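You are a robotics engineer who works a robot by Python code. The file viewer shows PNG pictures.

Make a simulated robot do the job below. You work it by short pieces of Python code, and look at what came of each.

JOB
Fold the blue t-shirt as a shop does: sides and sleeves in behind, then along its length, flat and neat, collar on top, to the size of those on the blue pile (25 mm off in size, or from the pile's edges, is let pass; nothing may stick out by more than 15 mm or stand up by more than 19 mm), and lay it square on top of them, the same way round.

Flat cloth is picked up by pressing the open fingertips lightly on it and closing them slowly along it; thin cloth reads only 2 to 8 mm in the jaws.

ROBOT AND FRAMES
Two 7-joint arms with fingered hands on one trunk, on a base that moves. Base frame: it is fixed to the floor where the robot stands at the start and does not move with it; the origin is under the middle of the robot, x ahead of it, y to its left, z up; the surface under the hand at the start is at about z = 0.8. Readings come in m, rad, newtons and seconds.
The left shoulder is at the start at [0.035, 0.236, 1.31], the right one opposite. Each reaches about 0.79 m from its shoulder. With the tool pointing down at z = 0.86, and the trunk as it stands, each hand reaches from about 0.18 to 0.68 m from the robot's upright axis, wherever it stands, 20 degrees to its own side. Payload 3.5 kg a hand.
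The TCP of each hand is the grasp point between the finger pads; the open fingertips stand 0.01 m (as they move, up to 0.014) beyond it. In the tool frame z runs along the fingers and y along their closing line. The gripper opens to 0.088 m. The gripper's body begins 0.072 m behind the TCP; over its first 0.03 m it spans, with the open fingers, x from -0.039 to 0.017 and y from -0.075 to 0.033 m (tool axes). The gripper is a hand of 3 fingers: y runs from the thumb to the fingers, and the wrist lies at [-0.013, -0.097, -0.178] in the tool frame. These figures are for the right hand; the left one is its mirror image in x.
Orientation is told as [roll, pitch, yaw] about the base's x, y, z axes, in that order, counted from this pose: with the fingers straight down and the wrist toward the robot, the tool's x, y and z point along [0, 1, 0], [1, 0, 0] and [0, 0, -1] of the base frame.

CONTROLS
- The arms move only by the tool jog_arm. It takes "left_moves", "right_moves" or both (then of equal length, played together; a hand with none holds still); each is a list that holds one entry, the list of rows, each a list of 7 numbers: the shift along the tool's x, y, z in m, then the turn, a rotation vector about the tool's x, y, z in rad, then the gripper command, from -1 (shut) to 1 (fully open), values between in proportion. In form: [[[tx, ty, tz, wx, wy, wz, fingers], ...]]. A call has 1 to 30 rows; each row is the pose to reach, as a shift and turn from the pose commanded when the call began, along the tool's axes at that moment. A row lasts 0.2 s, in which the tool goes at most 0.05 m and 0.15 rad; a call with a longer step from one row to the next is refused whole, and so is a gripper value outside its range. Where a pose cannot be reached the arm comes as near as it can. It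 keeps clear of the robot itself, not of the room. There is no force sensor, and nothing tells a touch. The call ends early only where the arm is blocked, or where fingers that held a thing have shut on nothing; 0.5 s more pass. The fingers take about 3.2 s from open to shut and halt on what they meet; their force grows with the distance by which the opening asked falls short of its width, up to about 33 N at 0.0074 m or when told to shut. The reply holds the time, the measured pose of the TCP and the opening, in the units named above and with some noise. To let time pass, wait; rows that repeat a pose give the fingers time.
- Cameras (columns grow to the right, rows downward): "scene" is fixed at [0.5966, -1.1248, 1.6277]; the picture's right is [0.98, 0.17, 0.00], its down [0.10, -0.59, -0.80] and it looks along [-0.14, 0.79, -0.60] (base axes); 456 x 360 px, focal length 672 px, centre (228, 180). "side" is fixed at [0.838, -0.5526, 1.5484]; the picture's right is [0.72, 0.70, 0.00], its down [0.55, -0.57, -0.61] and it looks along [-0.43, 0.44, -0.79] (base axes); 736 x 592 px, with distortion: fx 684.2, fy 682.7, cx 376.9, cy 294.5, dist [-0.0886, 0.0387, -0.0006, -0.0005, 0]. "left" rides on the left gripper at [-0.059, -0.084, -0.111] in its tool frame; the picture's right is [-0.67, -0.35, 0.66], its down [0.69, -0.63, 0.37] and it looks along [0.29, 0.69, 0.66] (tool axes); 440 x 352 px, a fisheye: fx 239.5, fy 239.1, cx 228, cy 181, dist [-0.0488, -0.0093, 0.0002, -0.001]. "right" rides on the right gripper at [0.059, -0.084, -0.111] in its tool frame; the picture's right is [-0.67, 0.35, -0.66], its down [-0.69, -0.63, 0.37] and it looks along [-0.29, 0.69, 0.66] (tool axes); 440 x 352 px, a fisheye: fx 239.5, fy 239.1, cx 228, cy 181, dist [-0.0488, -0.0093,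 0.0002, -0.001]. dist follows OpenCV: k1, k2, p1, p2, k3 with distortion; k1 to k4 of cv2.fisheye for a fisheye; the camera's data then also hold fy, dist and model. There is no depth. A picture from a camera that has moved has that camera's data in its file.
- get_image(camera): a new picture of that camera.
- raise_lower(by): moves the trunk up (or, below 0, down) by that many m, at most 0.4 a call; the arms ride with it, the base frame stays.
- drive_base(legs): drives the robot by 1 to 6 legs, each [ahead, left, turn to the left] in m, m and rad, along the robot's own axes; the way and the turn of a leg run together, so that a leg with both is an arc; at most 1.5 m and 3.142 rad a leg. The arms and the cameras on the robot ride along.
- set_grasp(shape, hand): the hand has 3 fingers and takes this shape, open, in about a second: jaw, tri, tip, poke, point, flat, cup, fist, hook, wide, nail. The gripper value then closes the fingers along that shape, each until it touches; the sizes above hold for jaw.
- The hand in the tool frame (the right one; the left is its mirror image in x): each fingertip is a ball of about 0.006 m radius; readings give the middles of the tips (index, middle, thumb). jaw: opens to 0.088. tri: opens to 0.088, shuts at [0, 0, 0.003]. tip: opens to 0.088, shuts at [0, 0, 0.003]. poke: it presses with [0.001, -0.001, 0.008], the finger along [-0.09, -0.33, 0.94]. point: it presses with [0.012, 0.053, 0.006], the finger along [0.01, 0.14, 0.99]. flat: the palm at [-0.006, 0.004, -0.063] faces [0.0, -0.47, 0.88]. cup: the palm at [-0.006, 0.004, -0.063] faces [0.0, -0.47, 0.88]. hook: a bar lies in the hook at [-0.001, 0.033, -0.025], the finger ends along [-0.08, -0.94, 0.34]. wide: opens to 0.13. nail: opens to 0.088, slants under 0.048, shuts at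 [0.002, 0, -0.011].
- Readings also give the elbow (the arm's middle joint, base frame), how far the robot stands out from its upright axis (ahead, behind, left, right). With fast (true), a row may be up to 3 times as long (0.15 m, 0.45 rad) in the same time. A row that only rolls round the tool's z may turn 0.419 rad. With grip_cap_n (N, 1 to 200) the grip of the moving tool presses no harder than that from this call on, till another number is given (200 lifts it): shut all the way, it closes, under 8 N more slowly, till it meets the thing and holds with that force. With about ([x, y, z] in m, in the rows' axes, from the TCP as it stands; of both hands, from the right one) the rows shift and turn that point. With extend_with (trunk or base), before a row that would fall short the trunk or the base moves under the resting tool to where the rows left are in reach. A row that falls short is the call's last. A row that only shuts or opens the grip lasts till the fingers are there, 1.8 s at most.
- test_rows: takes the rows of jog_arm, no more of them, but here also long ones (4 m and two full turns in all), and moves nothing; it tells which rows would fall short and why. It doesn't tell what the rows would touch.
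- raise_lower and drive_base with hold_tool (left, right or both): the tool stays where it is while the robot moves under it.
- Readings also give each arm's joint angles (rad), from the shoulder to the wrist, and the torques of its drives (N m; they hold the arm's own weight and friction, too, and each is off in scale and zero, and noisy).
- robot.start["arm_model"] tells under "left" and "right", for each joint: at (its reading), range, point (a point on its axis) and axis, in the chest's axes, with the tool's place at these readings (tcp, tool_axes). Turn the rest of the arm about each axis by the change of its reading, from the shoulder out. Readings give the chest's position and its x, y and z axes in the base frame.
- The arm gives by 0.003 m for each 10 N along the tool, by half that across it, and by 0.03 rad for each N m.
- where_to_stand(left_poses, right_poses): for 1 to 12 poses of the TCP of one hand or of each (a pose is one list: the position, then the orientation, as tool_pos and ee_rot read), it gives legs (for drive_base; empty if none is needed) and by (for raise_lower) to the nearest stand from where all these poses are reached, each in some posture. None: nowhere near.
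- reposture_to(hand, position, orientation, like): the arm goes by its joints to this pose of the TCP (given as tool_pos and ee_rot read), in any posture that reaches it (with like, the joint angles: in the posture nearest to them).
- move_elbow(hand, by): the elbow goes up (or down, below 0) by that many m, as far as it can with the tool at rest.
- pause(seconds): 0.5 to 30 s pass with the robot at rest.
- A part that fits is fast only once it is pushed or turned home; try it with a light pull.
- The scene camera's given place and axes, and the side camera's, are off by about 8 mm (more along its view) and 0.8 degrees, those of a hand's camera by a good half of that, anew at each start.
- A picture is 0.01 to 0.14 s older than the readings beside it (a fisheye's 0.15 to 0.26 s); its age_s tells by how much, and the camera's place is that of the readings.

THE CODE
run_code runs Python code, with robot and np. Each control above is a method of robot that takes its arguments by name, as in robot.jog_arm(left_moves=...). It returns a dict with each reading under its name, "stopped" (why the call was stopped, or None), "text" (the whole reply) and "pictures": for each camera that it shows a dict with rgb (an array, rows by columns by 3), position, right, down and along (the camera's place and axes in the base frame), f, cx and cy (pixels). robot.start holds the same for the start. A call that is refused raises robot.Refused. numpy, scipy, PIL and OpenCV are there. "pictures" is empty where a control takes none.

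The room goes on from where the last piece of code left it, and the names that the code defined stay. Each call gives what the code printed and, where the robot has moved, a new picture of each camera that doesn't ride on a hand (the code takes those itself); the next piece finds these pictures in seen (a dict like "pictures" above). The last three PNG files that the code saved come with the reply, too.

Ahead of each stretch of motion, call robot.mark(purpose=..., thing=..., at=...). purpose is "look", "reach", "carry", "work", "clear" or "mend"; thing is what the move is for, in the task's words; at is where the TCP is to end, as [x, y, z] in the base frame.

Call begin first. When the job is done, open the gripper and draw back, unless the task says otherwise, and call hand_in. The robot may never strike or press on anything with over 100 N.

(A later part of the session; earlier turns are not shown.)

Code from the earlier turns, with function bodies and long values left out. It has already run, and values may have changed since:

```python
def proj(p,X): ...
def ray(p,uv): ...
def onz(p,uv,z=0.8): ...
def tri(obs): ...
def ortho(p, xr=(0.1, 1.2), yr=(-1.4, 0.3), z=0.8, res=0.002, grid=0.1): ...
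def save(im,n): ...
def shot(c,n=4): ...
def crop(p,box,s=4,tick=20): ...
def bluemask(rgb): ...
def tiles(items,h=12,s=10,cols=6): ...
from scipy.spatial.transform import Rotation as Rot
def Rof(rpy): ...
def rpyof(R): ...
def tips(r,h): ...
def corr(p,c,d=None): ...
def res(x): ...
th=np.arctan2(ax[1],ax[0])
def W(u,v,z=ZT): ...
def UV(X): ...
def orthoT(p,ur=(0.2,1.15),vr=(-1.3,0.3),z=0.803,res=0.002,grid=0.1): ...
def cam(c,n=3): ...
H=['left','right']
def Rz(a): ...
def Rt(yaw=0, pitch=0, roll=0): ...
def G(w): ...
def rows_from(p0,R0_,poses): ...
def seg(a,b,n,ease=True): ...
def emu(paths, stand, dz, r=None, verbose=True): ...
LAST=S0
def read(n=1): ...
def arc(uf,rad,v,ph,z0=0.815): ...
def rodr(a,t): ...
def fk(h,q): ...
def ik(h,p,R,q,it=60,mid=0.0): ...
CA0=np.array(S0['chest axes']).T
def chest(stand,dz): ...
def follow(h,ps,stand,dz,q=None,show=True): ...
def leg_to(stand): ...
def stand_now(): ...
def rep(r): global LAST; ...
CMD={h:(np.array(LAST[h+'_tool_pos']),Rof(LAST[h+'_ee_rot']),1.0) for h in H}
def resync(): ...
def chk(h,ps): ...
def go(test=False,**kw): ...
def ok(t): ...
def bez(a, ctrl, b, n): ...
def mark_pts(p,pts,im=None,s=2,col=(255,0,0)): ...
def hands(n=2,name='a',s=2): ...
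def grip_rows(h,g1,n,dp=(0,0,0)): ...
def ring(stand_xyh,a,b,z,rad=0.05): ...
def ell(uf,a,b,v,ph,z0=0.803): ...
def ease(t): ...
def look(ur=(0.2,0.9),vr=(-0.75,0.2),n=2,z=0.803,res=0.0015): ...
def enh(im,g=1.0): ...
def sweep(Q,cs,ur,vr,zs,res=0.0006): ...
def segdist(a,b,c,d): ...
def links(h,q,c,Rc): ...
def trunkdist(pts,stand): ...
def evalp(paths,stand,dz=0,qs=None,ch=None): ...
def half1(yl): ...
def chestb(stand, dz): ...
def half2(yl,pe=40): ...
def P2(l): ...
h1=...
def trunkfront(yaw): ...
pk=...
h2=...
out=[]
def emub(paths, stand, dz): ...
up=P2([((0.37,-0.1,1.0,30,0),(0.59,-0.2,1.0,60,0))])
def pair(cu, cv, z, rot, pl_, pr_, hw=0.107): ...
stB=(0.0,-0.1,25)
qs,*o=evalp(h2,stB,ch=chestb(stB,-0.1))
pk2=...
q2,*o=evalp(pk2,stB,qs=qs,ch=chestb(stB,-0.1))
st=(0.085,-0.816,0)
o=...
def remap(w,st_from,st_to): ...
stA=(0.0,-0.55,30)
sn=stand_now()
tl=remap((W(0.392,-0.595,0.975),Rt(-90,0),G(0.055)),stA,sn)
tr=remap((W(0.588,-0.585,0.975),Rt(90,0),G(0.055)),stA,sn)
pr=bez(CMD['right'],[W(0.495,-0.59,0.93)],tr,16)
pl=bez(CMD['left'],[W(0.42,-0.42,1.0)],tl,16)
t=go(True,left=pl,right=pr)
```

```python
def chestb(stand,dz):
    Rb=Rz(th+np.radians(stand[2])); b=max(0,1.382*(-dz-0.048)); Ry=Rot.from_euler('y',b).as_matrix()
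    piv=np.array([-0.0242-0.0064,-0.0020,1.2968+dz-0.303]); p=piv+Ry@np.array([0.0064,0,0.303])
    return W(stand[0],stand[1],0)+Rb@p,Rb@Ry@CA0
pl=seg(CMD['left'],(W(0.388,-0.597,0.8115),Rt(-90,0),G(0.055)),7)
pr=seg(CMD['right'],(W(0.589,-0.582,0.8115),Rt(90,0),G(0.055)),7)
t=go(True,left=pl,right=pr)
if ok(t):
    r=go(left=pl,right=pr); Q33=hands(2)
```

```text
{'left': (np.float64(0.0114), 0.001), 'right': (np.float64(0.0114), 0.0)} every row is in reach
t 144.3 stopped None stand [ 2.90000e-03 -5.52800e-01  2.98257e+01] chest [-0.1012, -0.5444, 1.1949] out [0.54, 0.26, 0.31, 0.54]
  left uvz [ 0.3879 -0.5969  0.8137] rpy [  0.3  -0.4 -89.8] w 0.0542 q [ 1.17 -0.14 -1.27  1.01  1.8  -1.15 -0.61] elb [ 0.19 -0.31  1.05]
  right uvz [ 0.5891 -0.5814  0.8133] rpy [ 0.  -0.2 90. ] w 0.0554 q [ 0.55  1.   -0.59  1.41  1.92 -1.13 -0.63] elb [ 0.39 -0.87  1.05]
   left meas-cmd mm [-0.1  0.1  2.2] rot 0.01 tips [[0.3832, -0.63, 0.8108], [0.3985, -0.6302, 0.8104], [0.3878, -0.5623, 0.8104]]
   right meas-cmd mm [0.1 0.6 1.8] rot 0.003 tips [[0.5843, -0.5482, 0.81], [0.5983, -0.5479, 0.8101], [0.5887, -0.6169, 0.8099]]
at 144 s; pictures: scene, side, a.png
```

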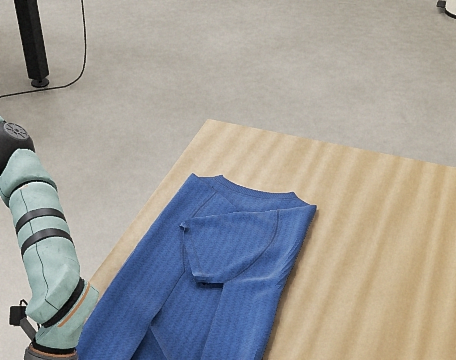

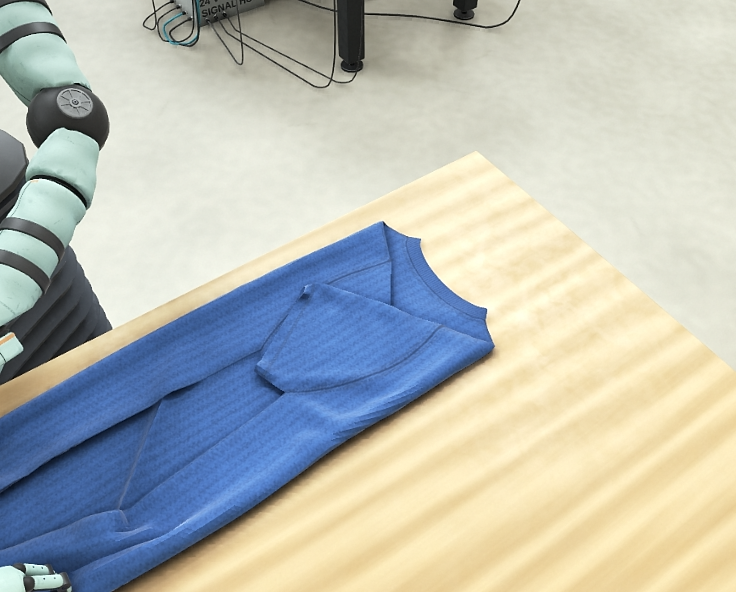

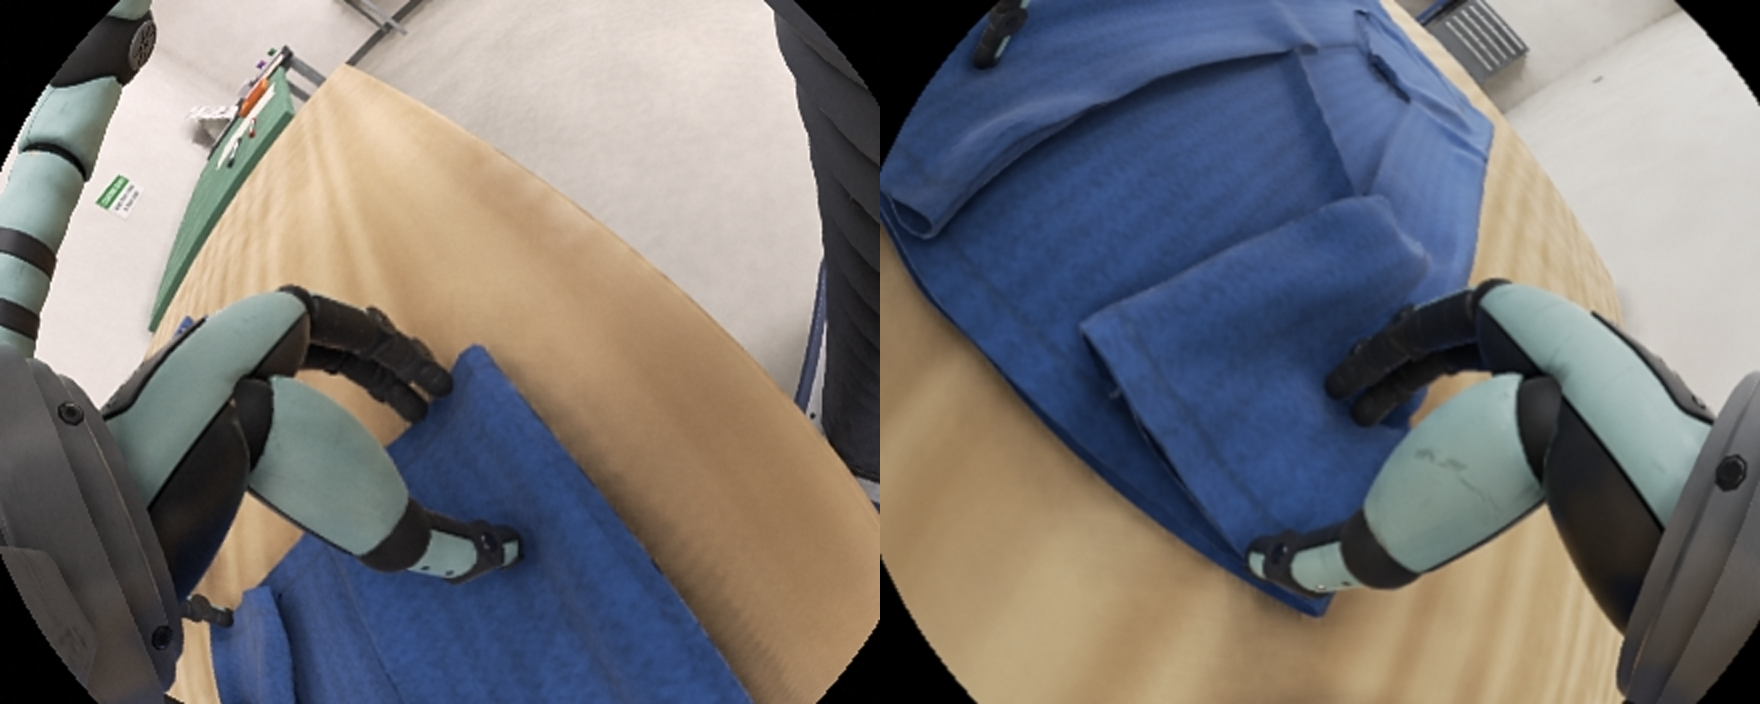

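```python
pl=grip_rows('left',-1,13); pr=grip_rows('right',-1,13)
r=go(left=pl+pl[-1:],right=pr+pr[-1:],grip_cap_n=14); print(r['left_fingertips'],r['right_fingertips'])
Q34=look(ur=(0.25,0.75),n=1,res=0.0012)
```

```text
t 148.7 stopped None stand [ 2.90000e-03 -5.52800e-01  2.98257e+01] chest [-0.1002, -0.5441, 1.1948] out [0.53, 0.26, 0.31, 0.54]
  left uvz [ 0.3885 -0.5964  0.8118] rpy [  0.1   0.  -89.9] w 0.013 q [ 1.17 -0.15 -1.27  1.    1.8  -1.16 -0.61] elb [ 0.19 -0.31  1.05]
  right uvz [ 0.5889 -0.5815  0.8123] rpy [ 0.1 -0.1 90. ] w 0.0148 q [ 0.55  1.   -0.59  1.41  1.92 -1.13 -0.63] elb [ 0.39 -0.87  1.05]
   left meas-cmd mm [0.5 0.6 0.3] rot 0.003 tips [[0.3833, -0.6073, 0.8098], [0.399, -0.6097, 0.8085], [0.3873, -0.5899, 0.8114]]
   right meas-cmd mm [-0.1  0.5  0.8] rot 0.003 tips [[0.5837, -0.5706, 0.8103], [0.5992, -0.5683, 0.8106], [0.5881, -0.5866, 0.8119]]
[[-0.0052, 0.0109, 0.002], [0.0105, 0.0134, 0.0033], [-0.0012, -0.0065, 0.0004]] [[0.0052, 0.0109, 0.002], [-0.0103, 0.0132, 0.0017], [0.0008, -0.0051, 0.0004]]
at 149 s; pictures: scene, side, a.png, b.png
```

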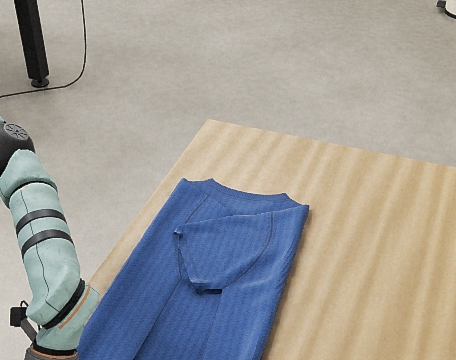

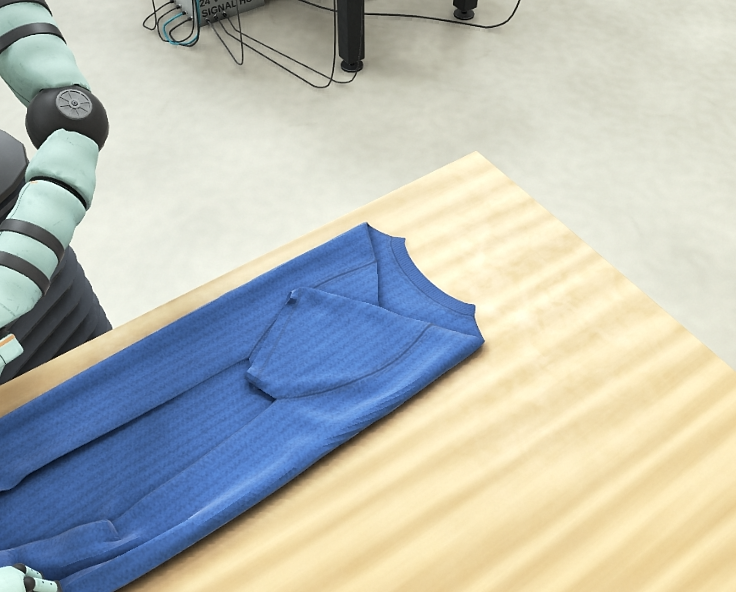

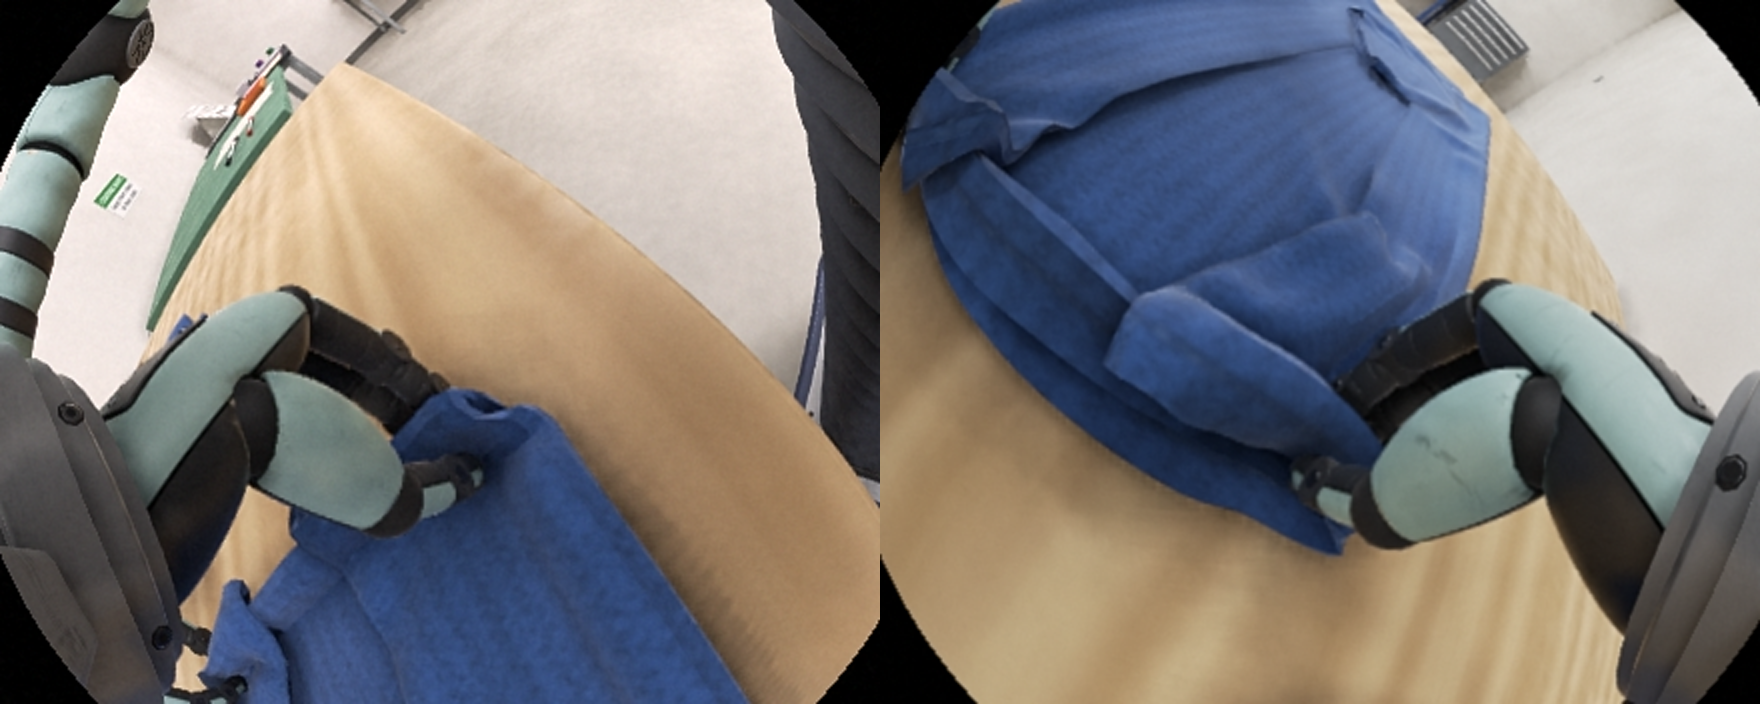

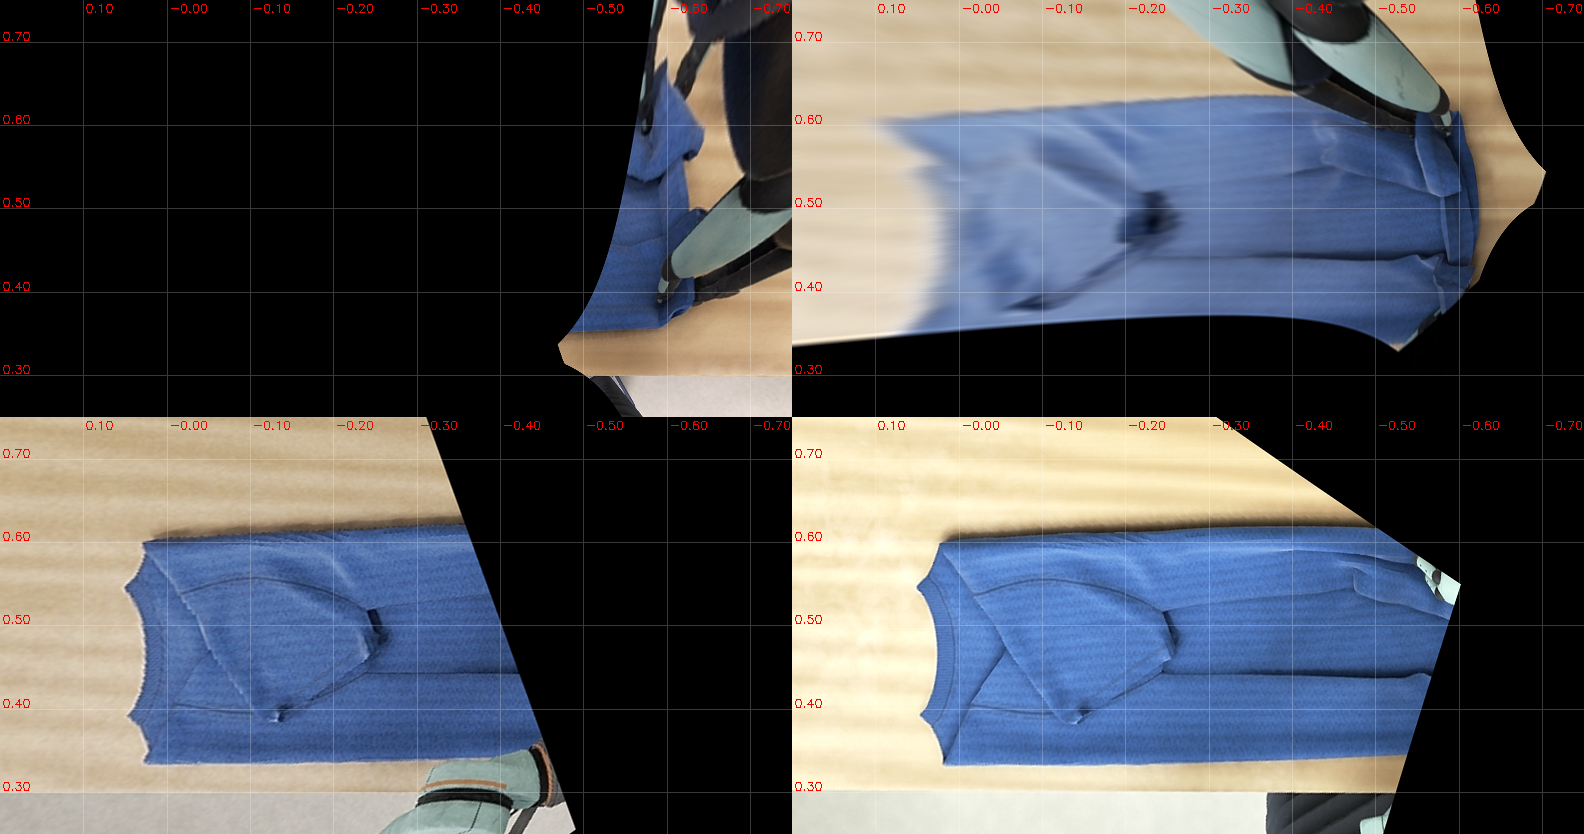

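```python
robot.mark(purpose='work',thing='blue t-shirt: fold it along its length, hem to shoulders',at=W(0.364,-0.05,0.85).tolist())
pl=bez(CMD['left'],[W(0.382,-0.56,0.90),W(0.376,-0.45,1.03)],(W(0.372,-0.315,1.078),Rt(-90,-10),-1),17)
pr=bez(CMD['right'],[W(0.590,-0.545,0.90),W(0.585,-0.44,1.03)],(W(0.580,-0.305,1.078),Rt(90,15),-1),17)
t=go(True,left=pl,right=pr)
if ok(t):
    r=go(left=pl,right=pr); Q35=look(ur=(0.25,0.75),n=1,res=0.0012)
```

```text
{'left': (np.float64(0.0292), 0.013), 'right': (np.float64(0.029), 0.019)} every row is in reach
t 153.2 stopped None stand [ 2.90000e-03 -5.52700e-01  2.98257e+01] chest [-0.0984, -0.5416, 1.194] out [0.67, 0.26, 0.42, 0.33]
  left uvz [ 0.3717 -0.3136  1.0767] rpy [  0.2  -9.7 -90. ] w 0.011 q [ 1.37  0.72 -0.91  1.52  2.63 -1.68 -0.53] elb [ 0.12 -0.08  1.17]
  right uvz [ 0.5793 -0.3037  1.077 ] rpy [-0.1 15.2 89.9] w 0.0116 q [ 1.6   0.48 -0.93  0.8   2.03 -1.76  0.11] elb [ 0.44 -0.59  1.22]
   left meas-cmd mm [-0.3  1.4 -1.3] rot 0.006 tips [[0.3674, -0.3244, 1.0751], [0.381, -0.3266, 1.0757], [0.371, -0.3077, 1.0745]]
   right meas-cmd mm [-0.7  1.3 -1. ] rot 0.004 tips [[0.5745, -0.2945, 1.0723], [0.5877, -0.2924, 1.0722], [0.5781, -0.31, 1.0777]]
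at 154 s; pictures: scene, side, a.png, b.png
```

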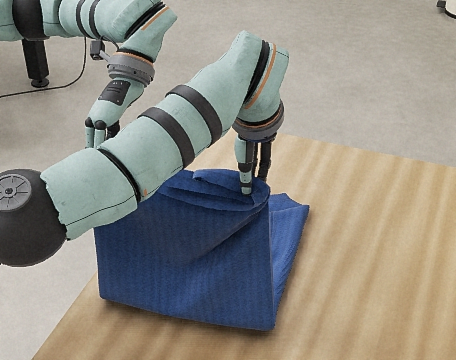

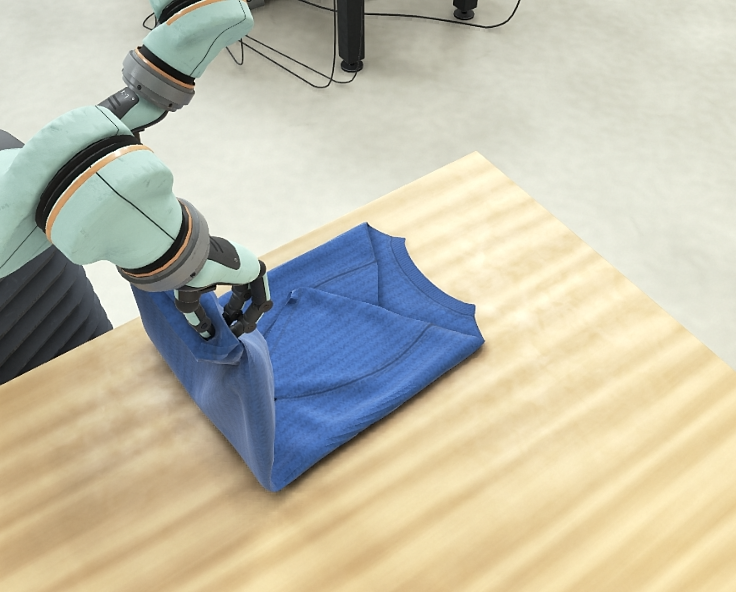

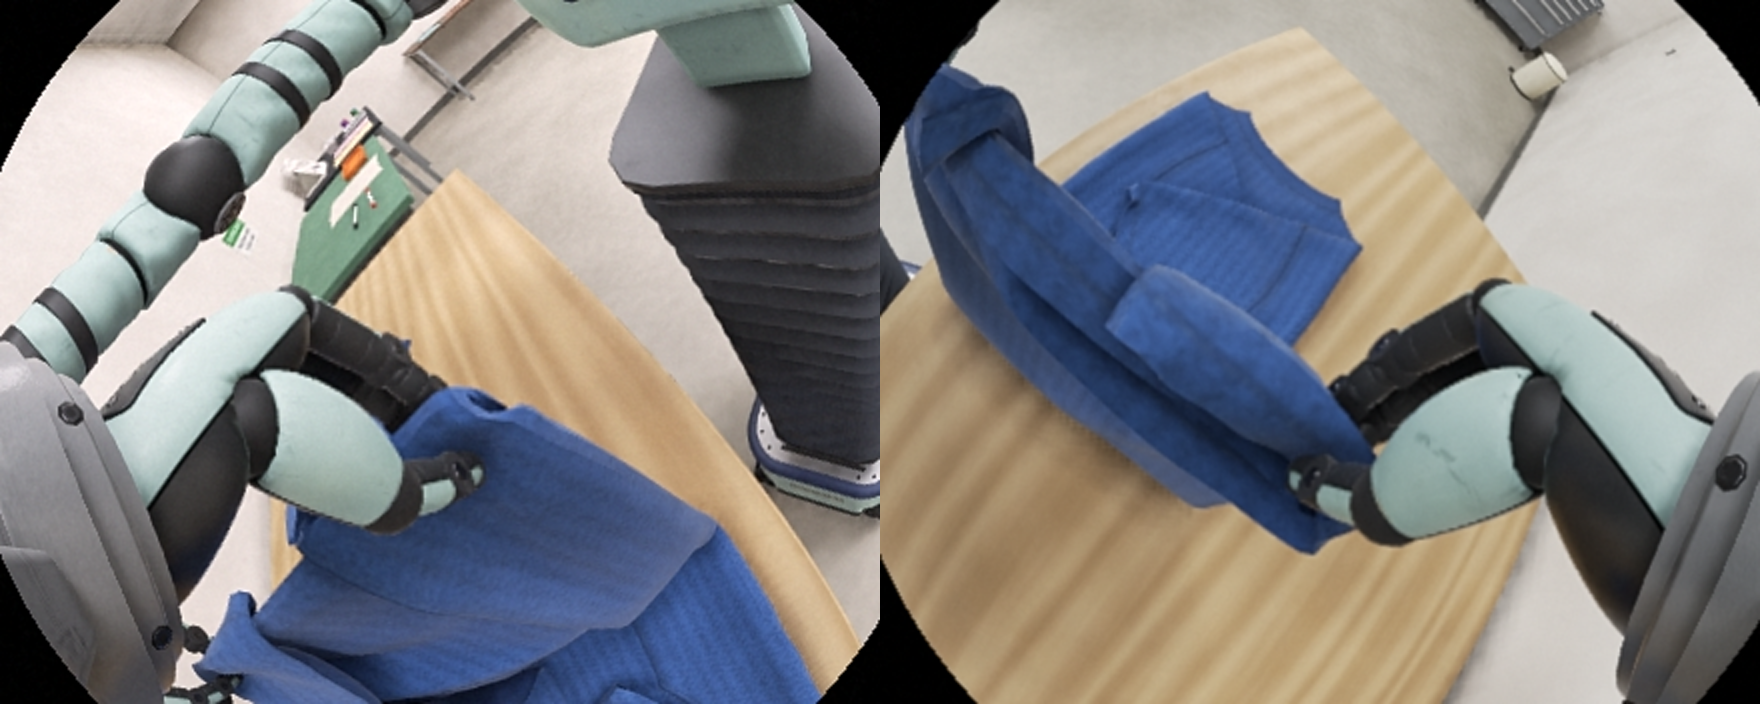

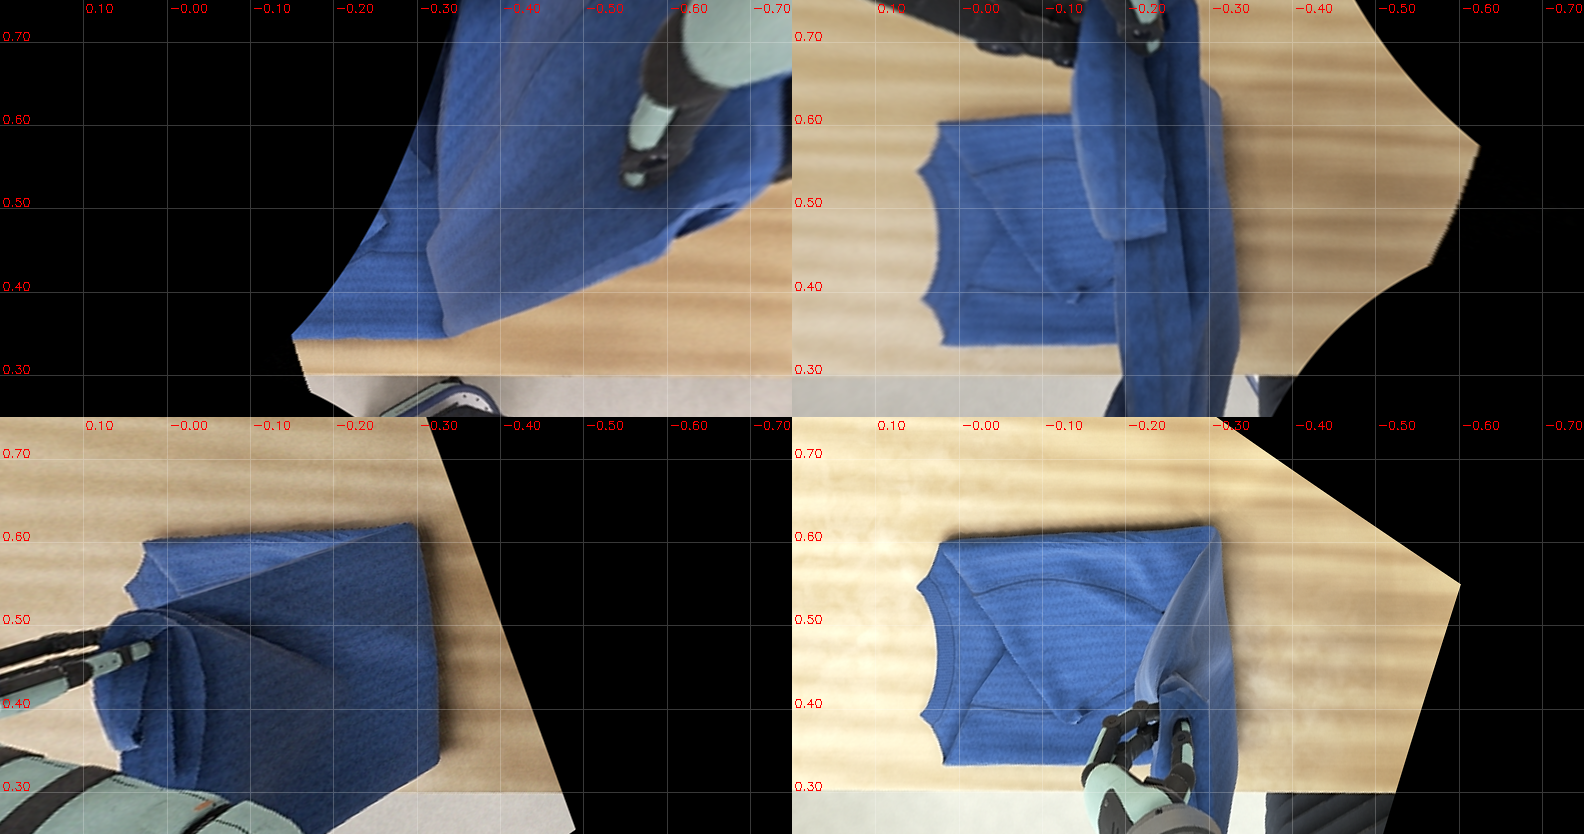

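```python
stB=(0.0,-0.12,27)
cur={h:[CMD[h]] for h in H}; qs=None; sn=stand_now()
for t_ in np.linspace(0,1,6):
    st=tuple(np.array(sn)*(1-t_)+np.array(stB)*t_); qs,*o=evalp(cur,st,qs=qs,ch=chestb(st,-0.1)); print(np.round(st,2),[float(x) for x in o],qs['left'].round(2),qs['right'].round(2))
t=emub({h:h2[h]+pk2[h][:4] for h in H},stB,-0.1)
if ok(t):
    r=rep(robot.drive_base(legs=[leg_to(stB)],hold_tool='both')); resync()
    Q36=look(ur=(0.25,0.75),n=1,res=0.0012)
```

```text
[ 0.   -0.55 29.83] [0.0, 0.0, 0.184, 0.27, 0.73] [ 1.37  0.71 -0.91  1.49  2.64 -1.69 -0.55] [ 1.61  0.45 -0.92  0.73  2.02 -1.75  0.06]
[ 0.   -0.47 29.26] [0.0, 0.0, 0.184, 0.228, 0.92] [ 1.4   0.59 -0.95  1.6   2.48 -1.52 -0.43] [ 1.46  0.75 -0.9   1.18  2.1  -1.79  0.2 ]
[ 0.   -0.38 28.7 ] [0.0, 0.0, 0.184, 0.188, 0.91] [ 1.47  0.43 -1.    1.61  2.32 -1.37 -0.31] [ 1.34  0.99 -0.85  1.43  2.18 -1.8   0.2 ]
[ 0.   -0.29 28.13] [0.0, 0.0, 0.184, 0.159, 0.93] [ 1.55  0.24 -1.05  1.53  2.2  -1.26 -0.22] [ 1.2   1.21 -0.77  1.58  2.27 -1.79  0.11]
[ 0.   -0.21 27.57] [0.0, 0.0, 0.184, 0.161, 0.87] [ 1.65  0.02 -1.08  1.36  2.12 -1.18 -0.17] [ 1.05  1.41 -0.67  1.64  2.38 -1.77 -0.06]
[ 0.   -0.12 27.  ] [0.0, 0.0, 0.184, 0.163, 0.9] [ 1.77 -0.23 -1.06  1.07  2.1  -1.14 -0.21] [ 0.86  1.6  -0.59  1.61  2.5  -1.74 -0.29]
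(0.0, -0.12, 27) -0.1 left hand would fall short: row 1 (row 1: the arm would meet the robot's body; short by 0.032 m and 0.0 rad; the last pose is in reach with the trunk moved by -0.1 m; with extend_with the robot looks for a place from which the rows are in reach)
at 154 s; pictures: scene, side
```

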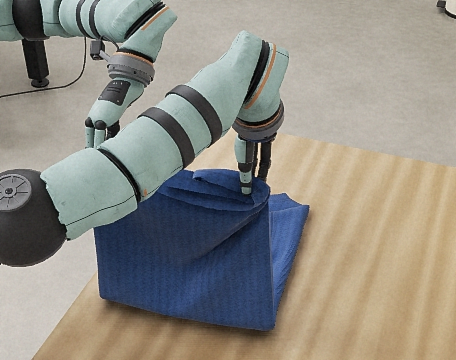

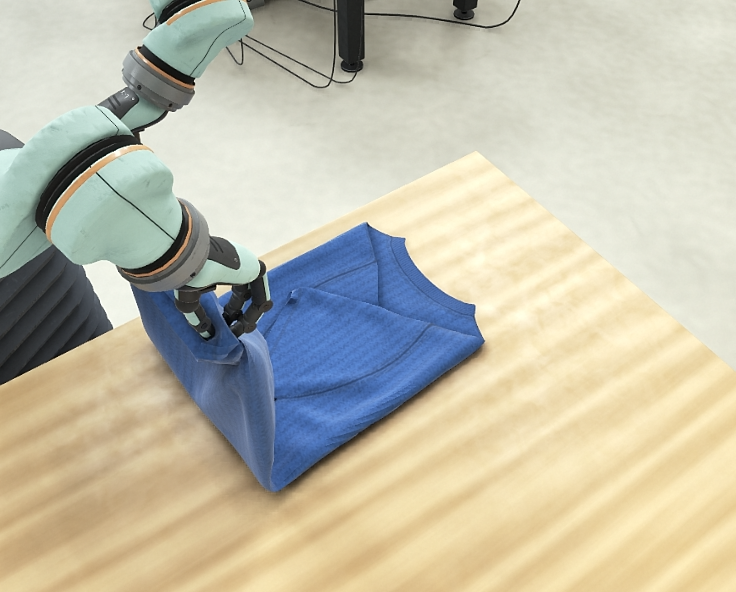

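```python
h2=P2([((0.372,-0.315,1.078,-90,-10),(0.58,-0.305,1.078,90,15)),((0.368,-0.17,0.98,-90,-20),(0.575,-0.17,0.98,90,28)),((0.364,-0.045,0.85,-90,-26),(0.57,-0.055,0.85,90,40)),((0.364,0.03,0.84,-90,15),(0.57,0.03,0.84,90,-10))])
pk2=P2([pair(0.467,-0.01,0.82,0,0,0),pair(0.467,-0.12,1.0,0,0,0),pair(0.467,-0.2,1.13,0,0,0),pair(0.467,-0.15,1.17,0,0,0)])
for st in [(0.0,-0.17,27),(0.0,-0.2,30),(0.02,-0.2,30),(0.02,-0.23,33)]:
    t=emub({h:h2[h]+pk2[h] for h in H},st,-0.1); print([float(x) for x in evalp(h2,st,ch=chestb(st,-0.1))[1:]])
```

```text
(0.0, -0.17, 27) -0.1 every row is in reach
[0.0, 0.0, 0.183, 0.157, 0.76]
(0.0, -0.2, 30) -0.1 every row is in reach
[0.0, 0.0, 0.183, 0.157, 0.67]
(0.02, -0.2, 30) -0.1 every row is in reach
[0.0, 0.0, 0.183, 0.146, 0.74]
(0.02, -0.23, 33) -0.1 every row is in reach
[0.0, 0.0, 0.183, 0.149, 0.71]
at 154 s; pictures: scene, side
```

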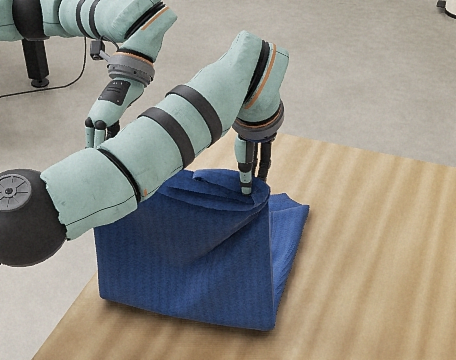

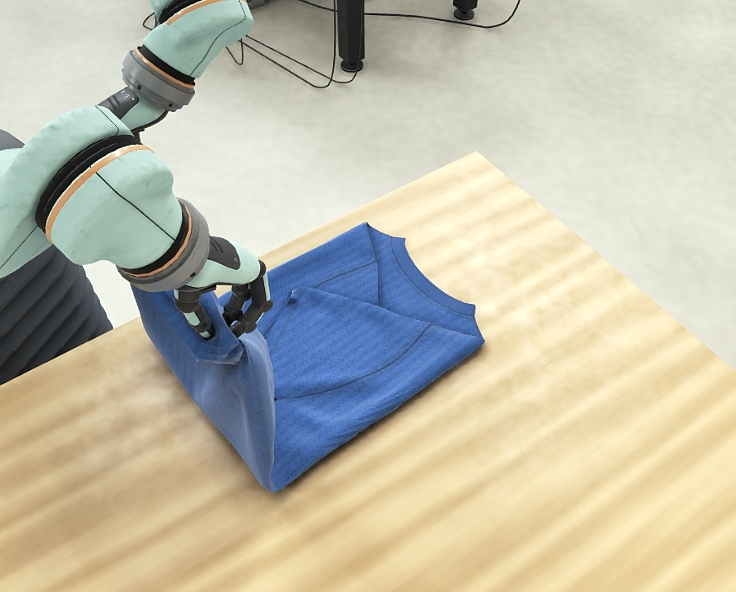

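```python
stB=(0.02,-0.2,30)
r=rep(robot.drive_base(legs=[leg_to(stB)],hold_tool='both')); resync()
if not r['stopped']:
    pl=bez(CMD['left'],[W(0.368,-0.19,0.985)],(W(0.362,-0.062,0.853),Rt(-90,-27),-1),18)
    pr=bez(CMD['right'],[W(0.577,-0.19,0.98)],(W(0.572,-0.068,0.853),Rt(90,45),-1),18)
    t=go(True,left=pl,right=pr)
    if ok(t): r=go(left=pl,right=pr)
Q36=look(ur=(0.25,0.7),vr=(-0.42,0.15),n=2,res=0.0008,z=0.81)
```

```text
t 161.4 stopped None stand [ 1.9400e-02 -1.9870e-01  3.0857e+01] chest [-0.0168, -0.2033, 1.1944] out [0.48, 0.25, 0.31, 0.59]
  left uvz [ 0.3755 -0.3144  1.0766] rpy [  0.2 -10.1 -89.3] w 0.011 q [ 1.67 -0.01 -1.09  1.42  2.09 -1.15 -0.13] elb [0.25 0.06 1.19]
  right uvz [ 0.5821 -0.3032  1.0768] rpy [-0.1 15.2 90.6] w 0.0116 q [ 0.93  1.59 -0.63  1.79  2.41 -1.66 -0.08] elb [ 0.41 -0.57  1.24]
{'left': (np.float64(0.0234), 0.02), 'right': (np.float64(0.0225), 0.036)} every row is in reach
t 165.9 stopped None stand [ 1.9400e-02 -1.9880e-01  3.0857e+01] chest [-0.0169, -0.2006, 1.1944] out [0.64, 0.25, 0.38, 0.34]
  left uvz [ 0.3614 -0.0617  0.8528] rpy [  0.2 -26.8 -89.9] w 0.011 q [ 0.87  0.42 -0.97  1.38  2.35 -1.37 -1.04] elb [0.1 0.2 1. ]
  right uvz [ 0.5716 -0.0667  0.8535] rpy [-0.3 45.1 89.6] w 0.0113 q [ 1.28  0.44 -1.17  0.88  1.82 -1.84  0.22] elb [ 0.45 -0.26  1.11]
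   left meas-cmd mm [-0.6  0.3 -0.2] rot 0.006 tips [[0.357, -0.0725, 0.8544], [0.3706, -0.0744, 0.8557], [0.3607, -0.0567, 0.8489]]
   right meas-cmd mm [-0.4  1.3  0.5] rot 0.005 tips [[0.5665, -0.0611, 0.8452], [0.5806, -0.0602, 0.8443], [0.5704, -0.0718, 0.8572]]
at 166 s; pictures: scene, side, a.png, b.png
```

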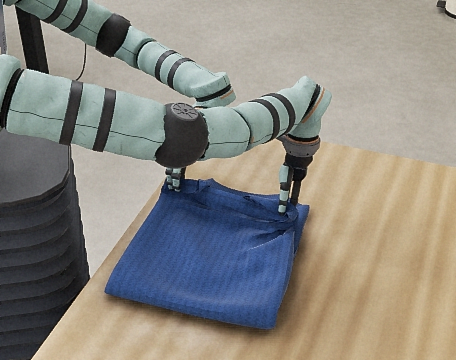

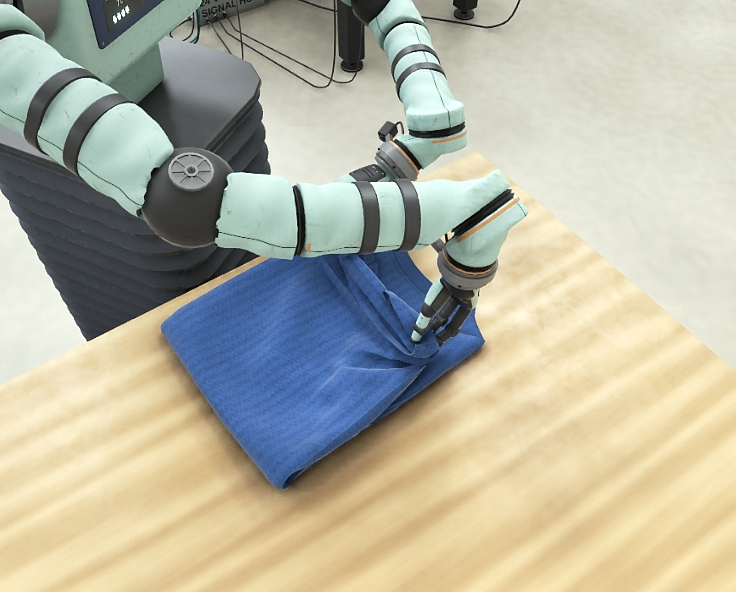

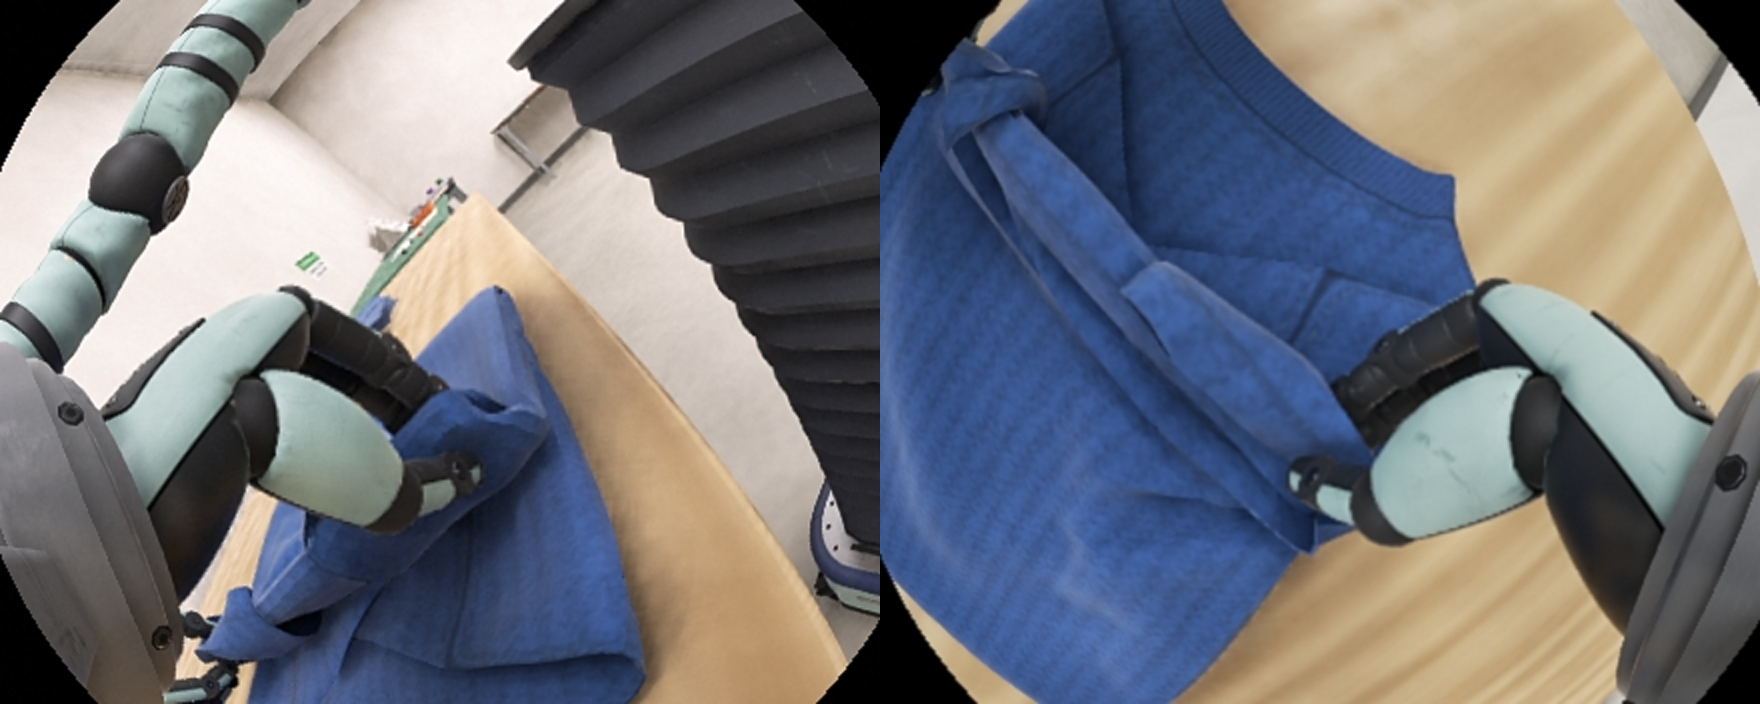

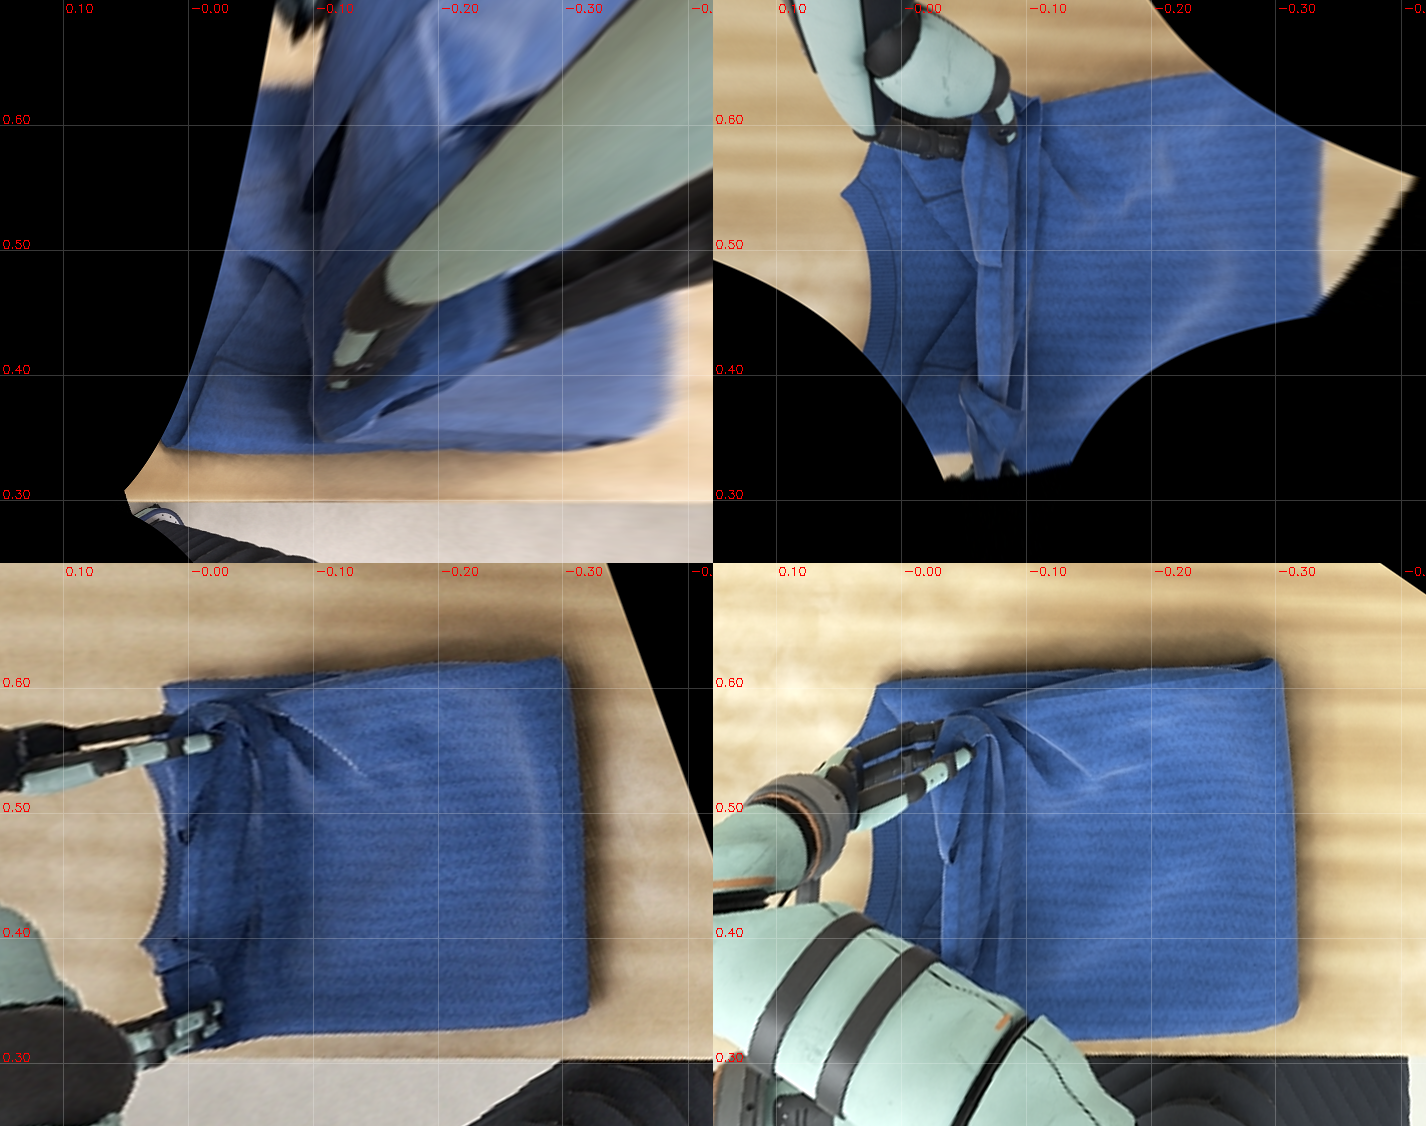

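```python
robot.mark(purpose='clear',thing='blue t-shirt: let go of the hem',at=W(0.38,-0.10,0.89).tolist())
a=(W(0.363,-0.054,0.848),Rt(-90,-29),-1); b=(W(0.363,-0.047,0.851),Rt(-90,-29),G(0.04)); c=(W(0.372,-0.02,0.895),Rt(-90,-12),G(0.04))
pl=seg(CMD['left'],a,3)+seg(a,b,7,False)+bez(b,[W(0.364,-0.02,0.858)],c,7)
a=(W(0.574,-0.066,0.851),Rt(90,50),-1); b=(W(0.574,-0.058,0.856),Rt(90,48),G(0.04)); c=(W(0.568,-0.03,0.90),Rt(90,15),G(0.04))
pr=seg(CMD['right'],a,3)+seg(a,b,7,False)+bez(b,[W(0.573,-0.03,0.864)],c,7)
t=go(True,left=pl,right=pr)
if ok(t):
    r=go(left=pl,right=pr); Q37=look(ur=(0.25,0.7),vr=(-0.42,0.15),n=3,res=0.0008,z=0.82)
```

```text
{'left': (np.float64(0.0101), 0.053), 'right': (np.float64(0.0101), 0.102)} every row is in reach
t 170.0 stopped None stand [ 1.9400e-02 -1.9880e-01  3.0857e+01] chest [-0.0169, -0.2011, 1.1944] out [0.6, 0.25, 0.39, 0.43]
  left uvz [ 0.3716 -0.0198  0.8947] rpy [  0.  -12.  -89.7] w 0.0394 q [ 1.06  0.55 -1.05  1.52  2.26 -1.38 -0.8 ] elb [0.12 0.24 1.06]
  right uvz [ 0.5676 -0.03    0.9001] rpy [ 0.1 15.1 90.1] w 0.0386 q [ 1.13  0.68 -0.94  1.31  1.73 -1.46  0.12] elb [ 0.47 -0.35  1.1 ]
   left meas-cmd mm [-0.4  0.2 -0.3] rot 0.005 tips [[0.3666, -0.0458, 0.8965], [0.3811, -0.0455, 0.8973], [0.3715, 0.0063, 0.8868]]
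   right meas-cmd mm [-0.4 -0.   0.1] rot 0.003 tips [[0.5618, -0.0053, 0.8891], [0.5772, -0.0051, 0.8909], [0.5675, -0.0559, 0.9049]]
at 170 s; pictures: scene, side, a.png, b.png
```

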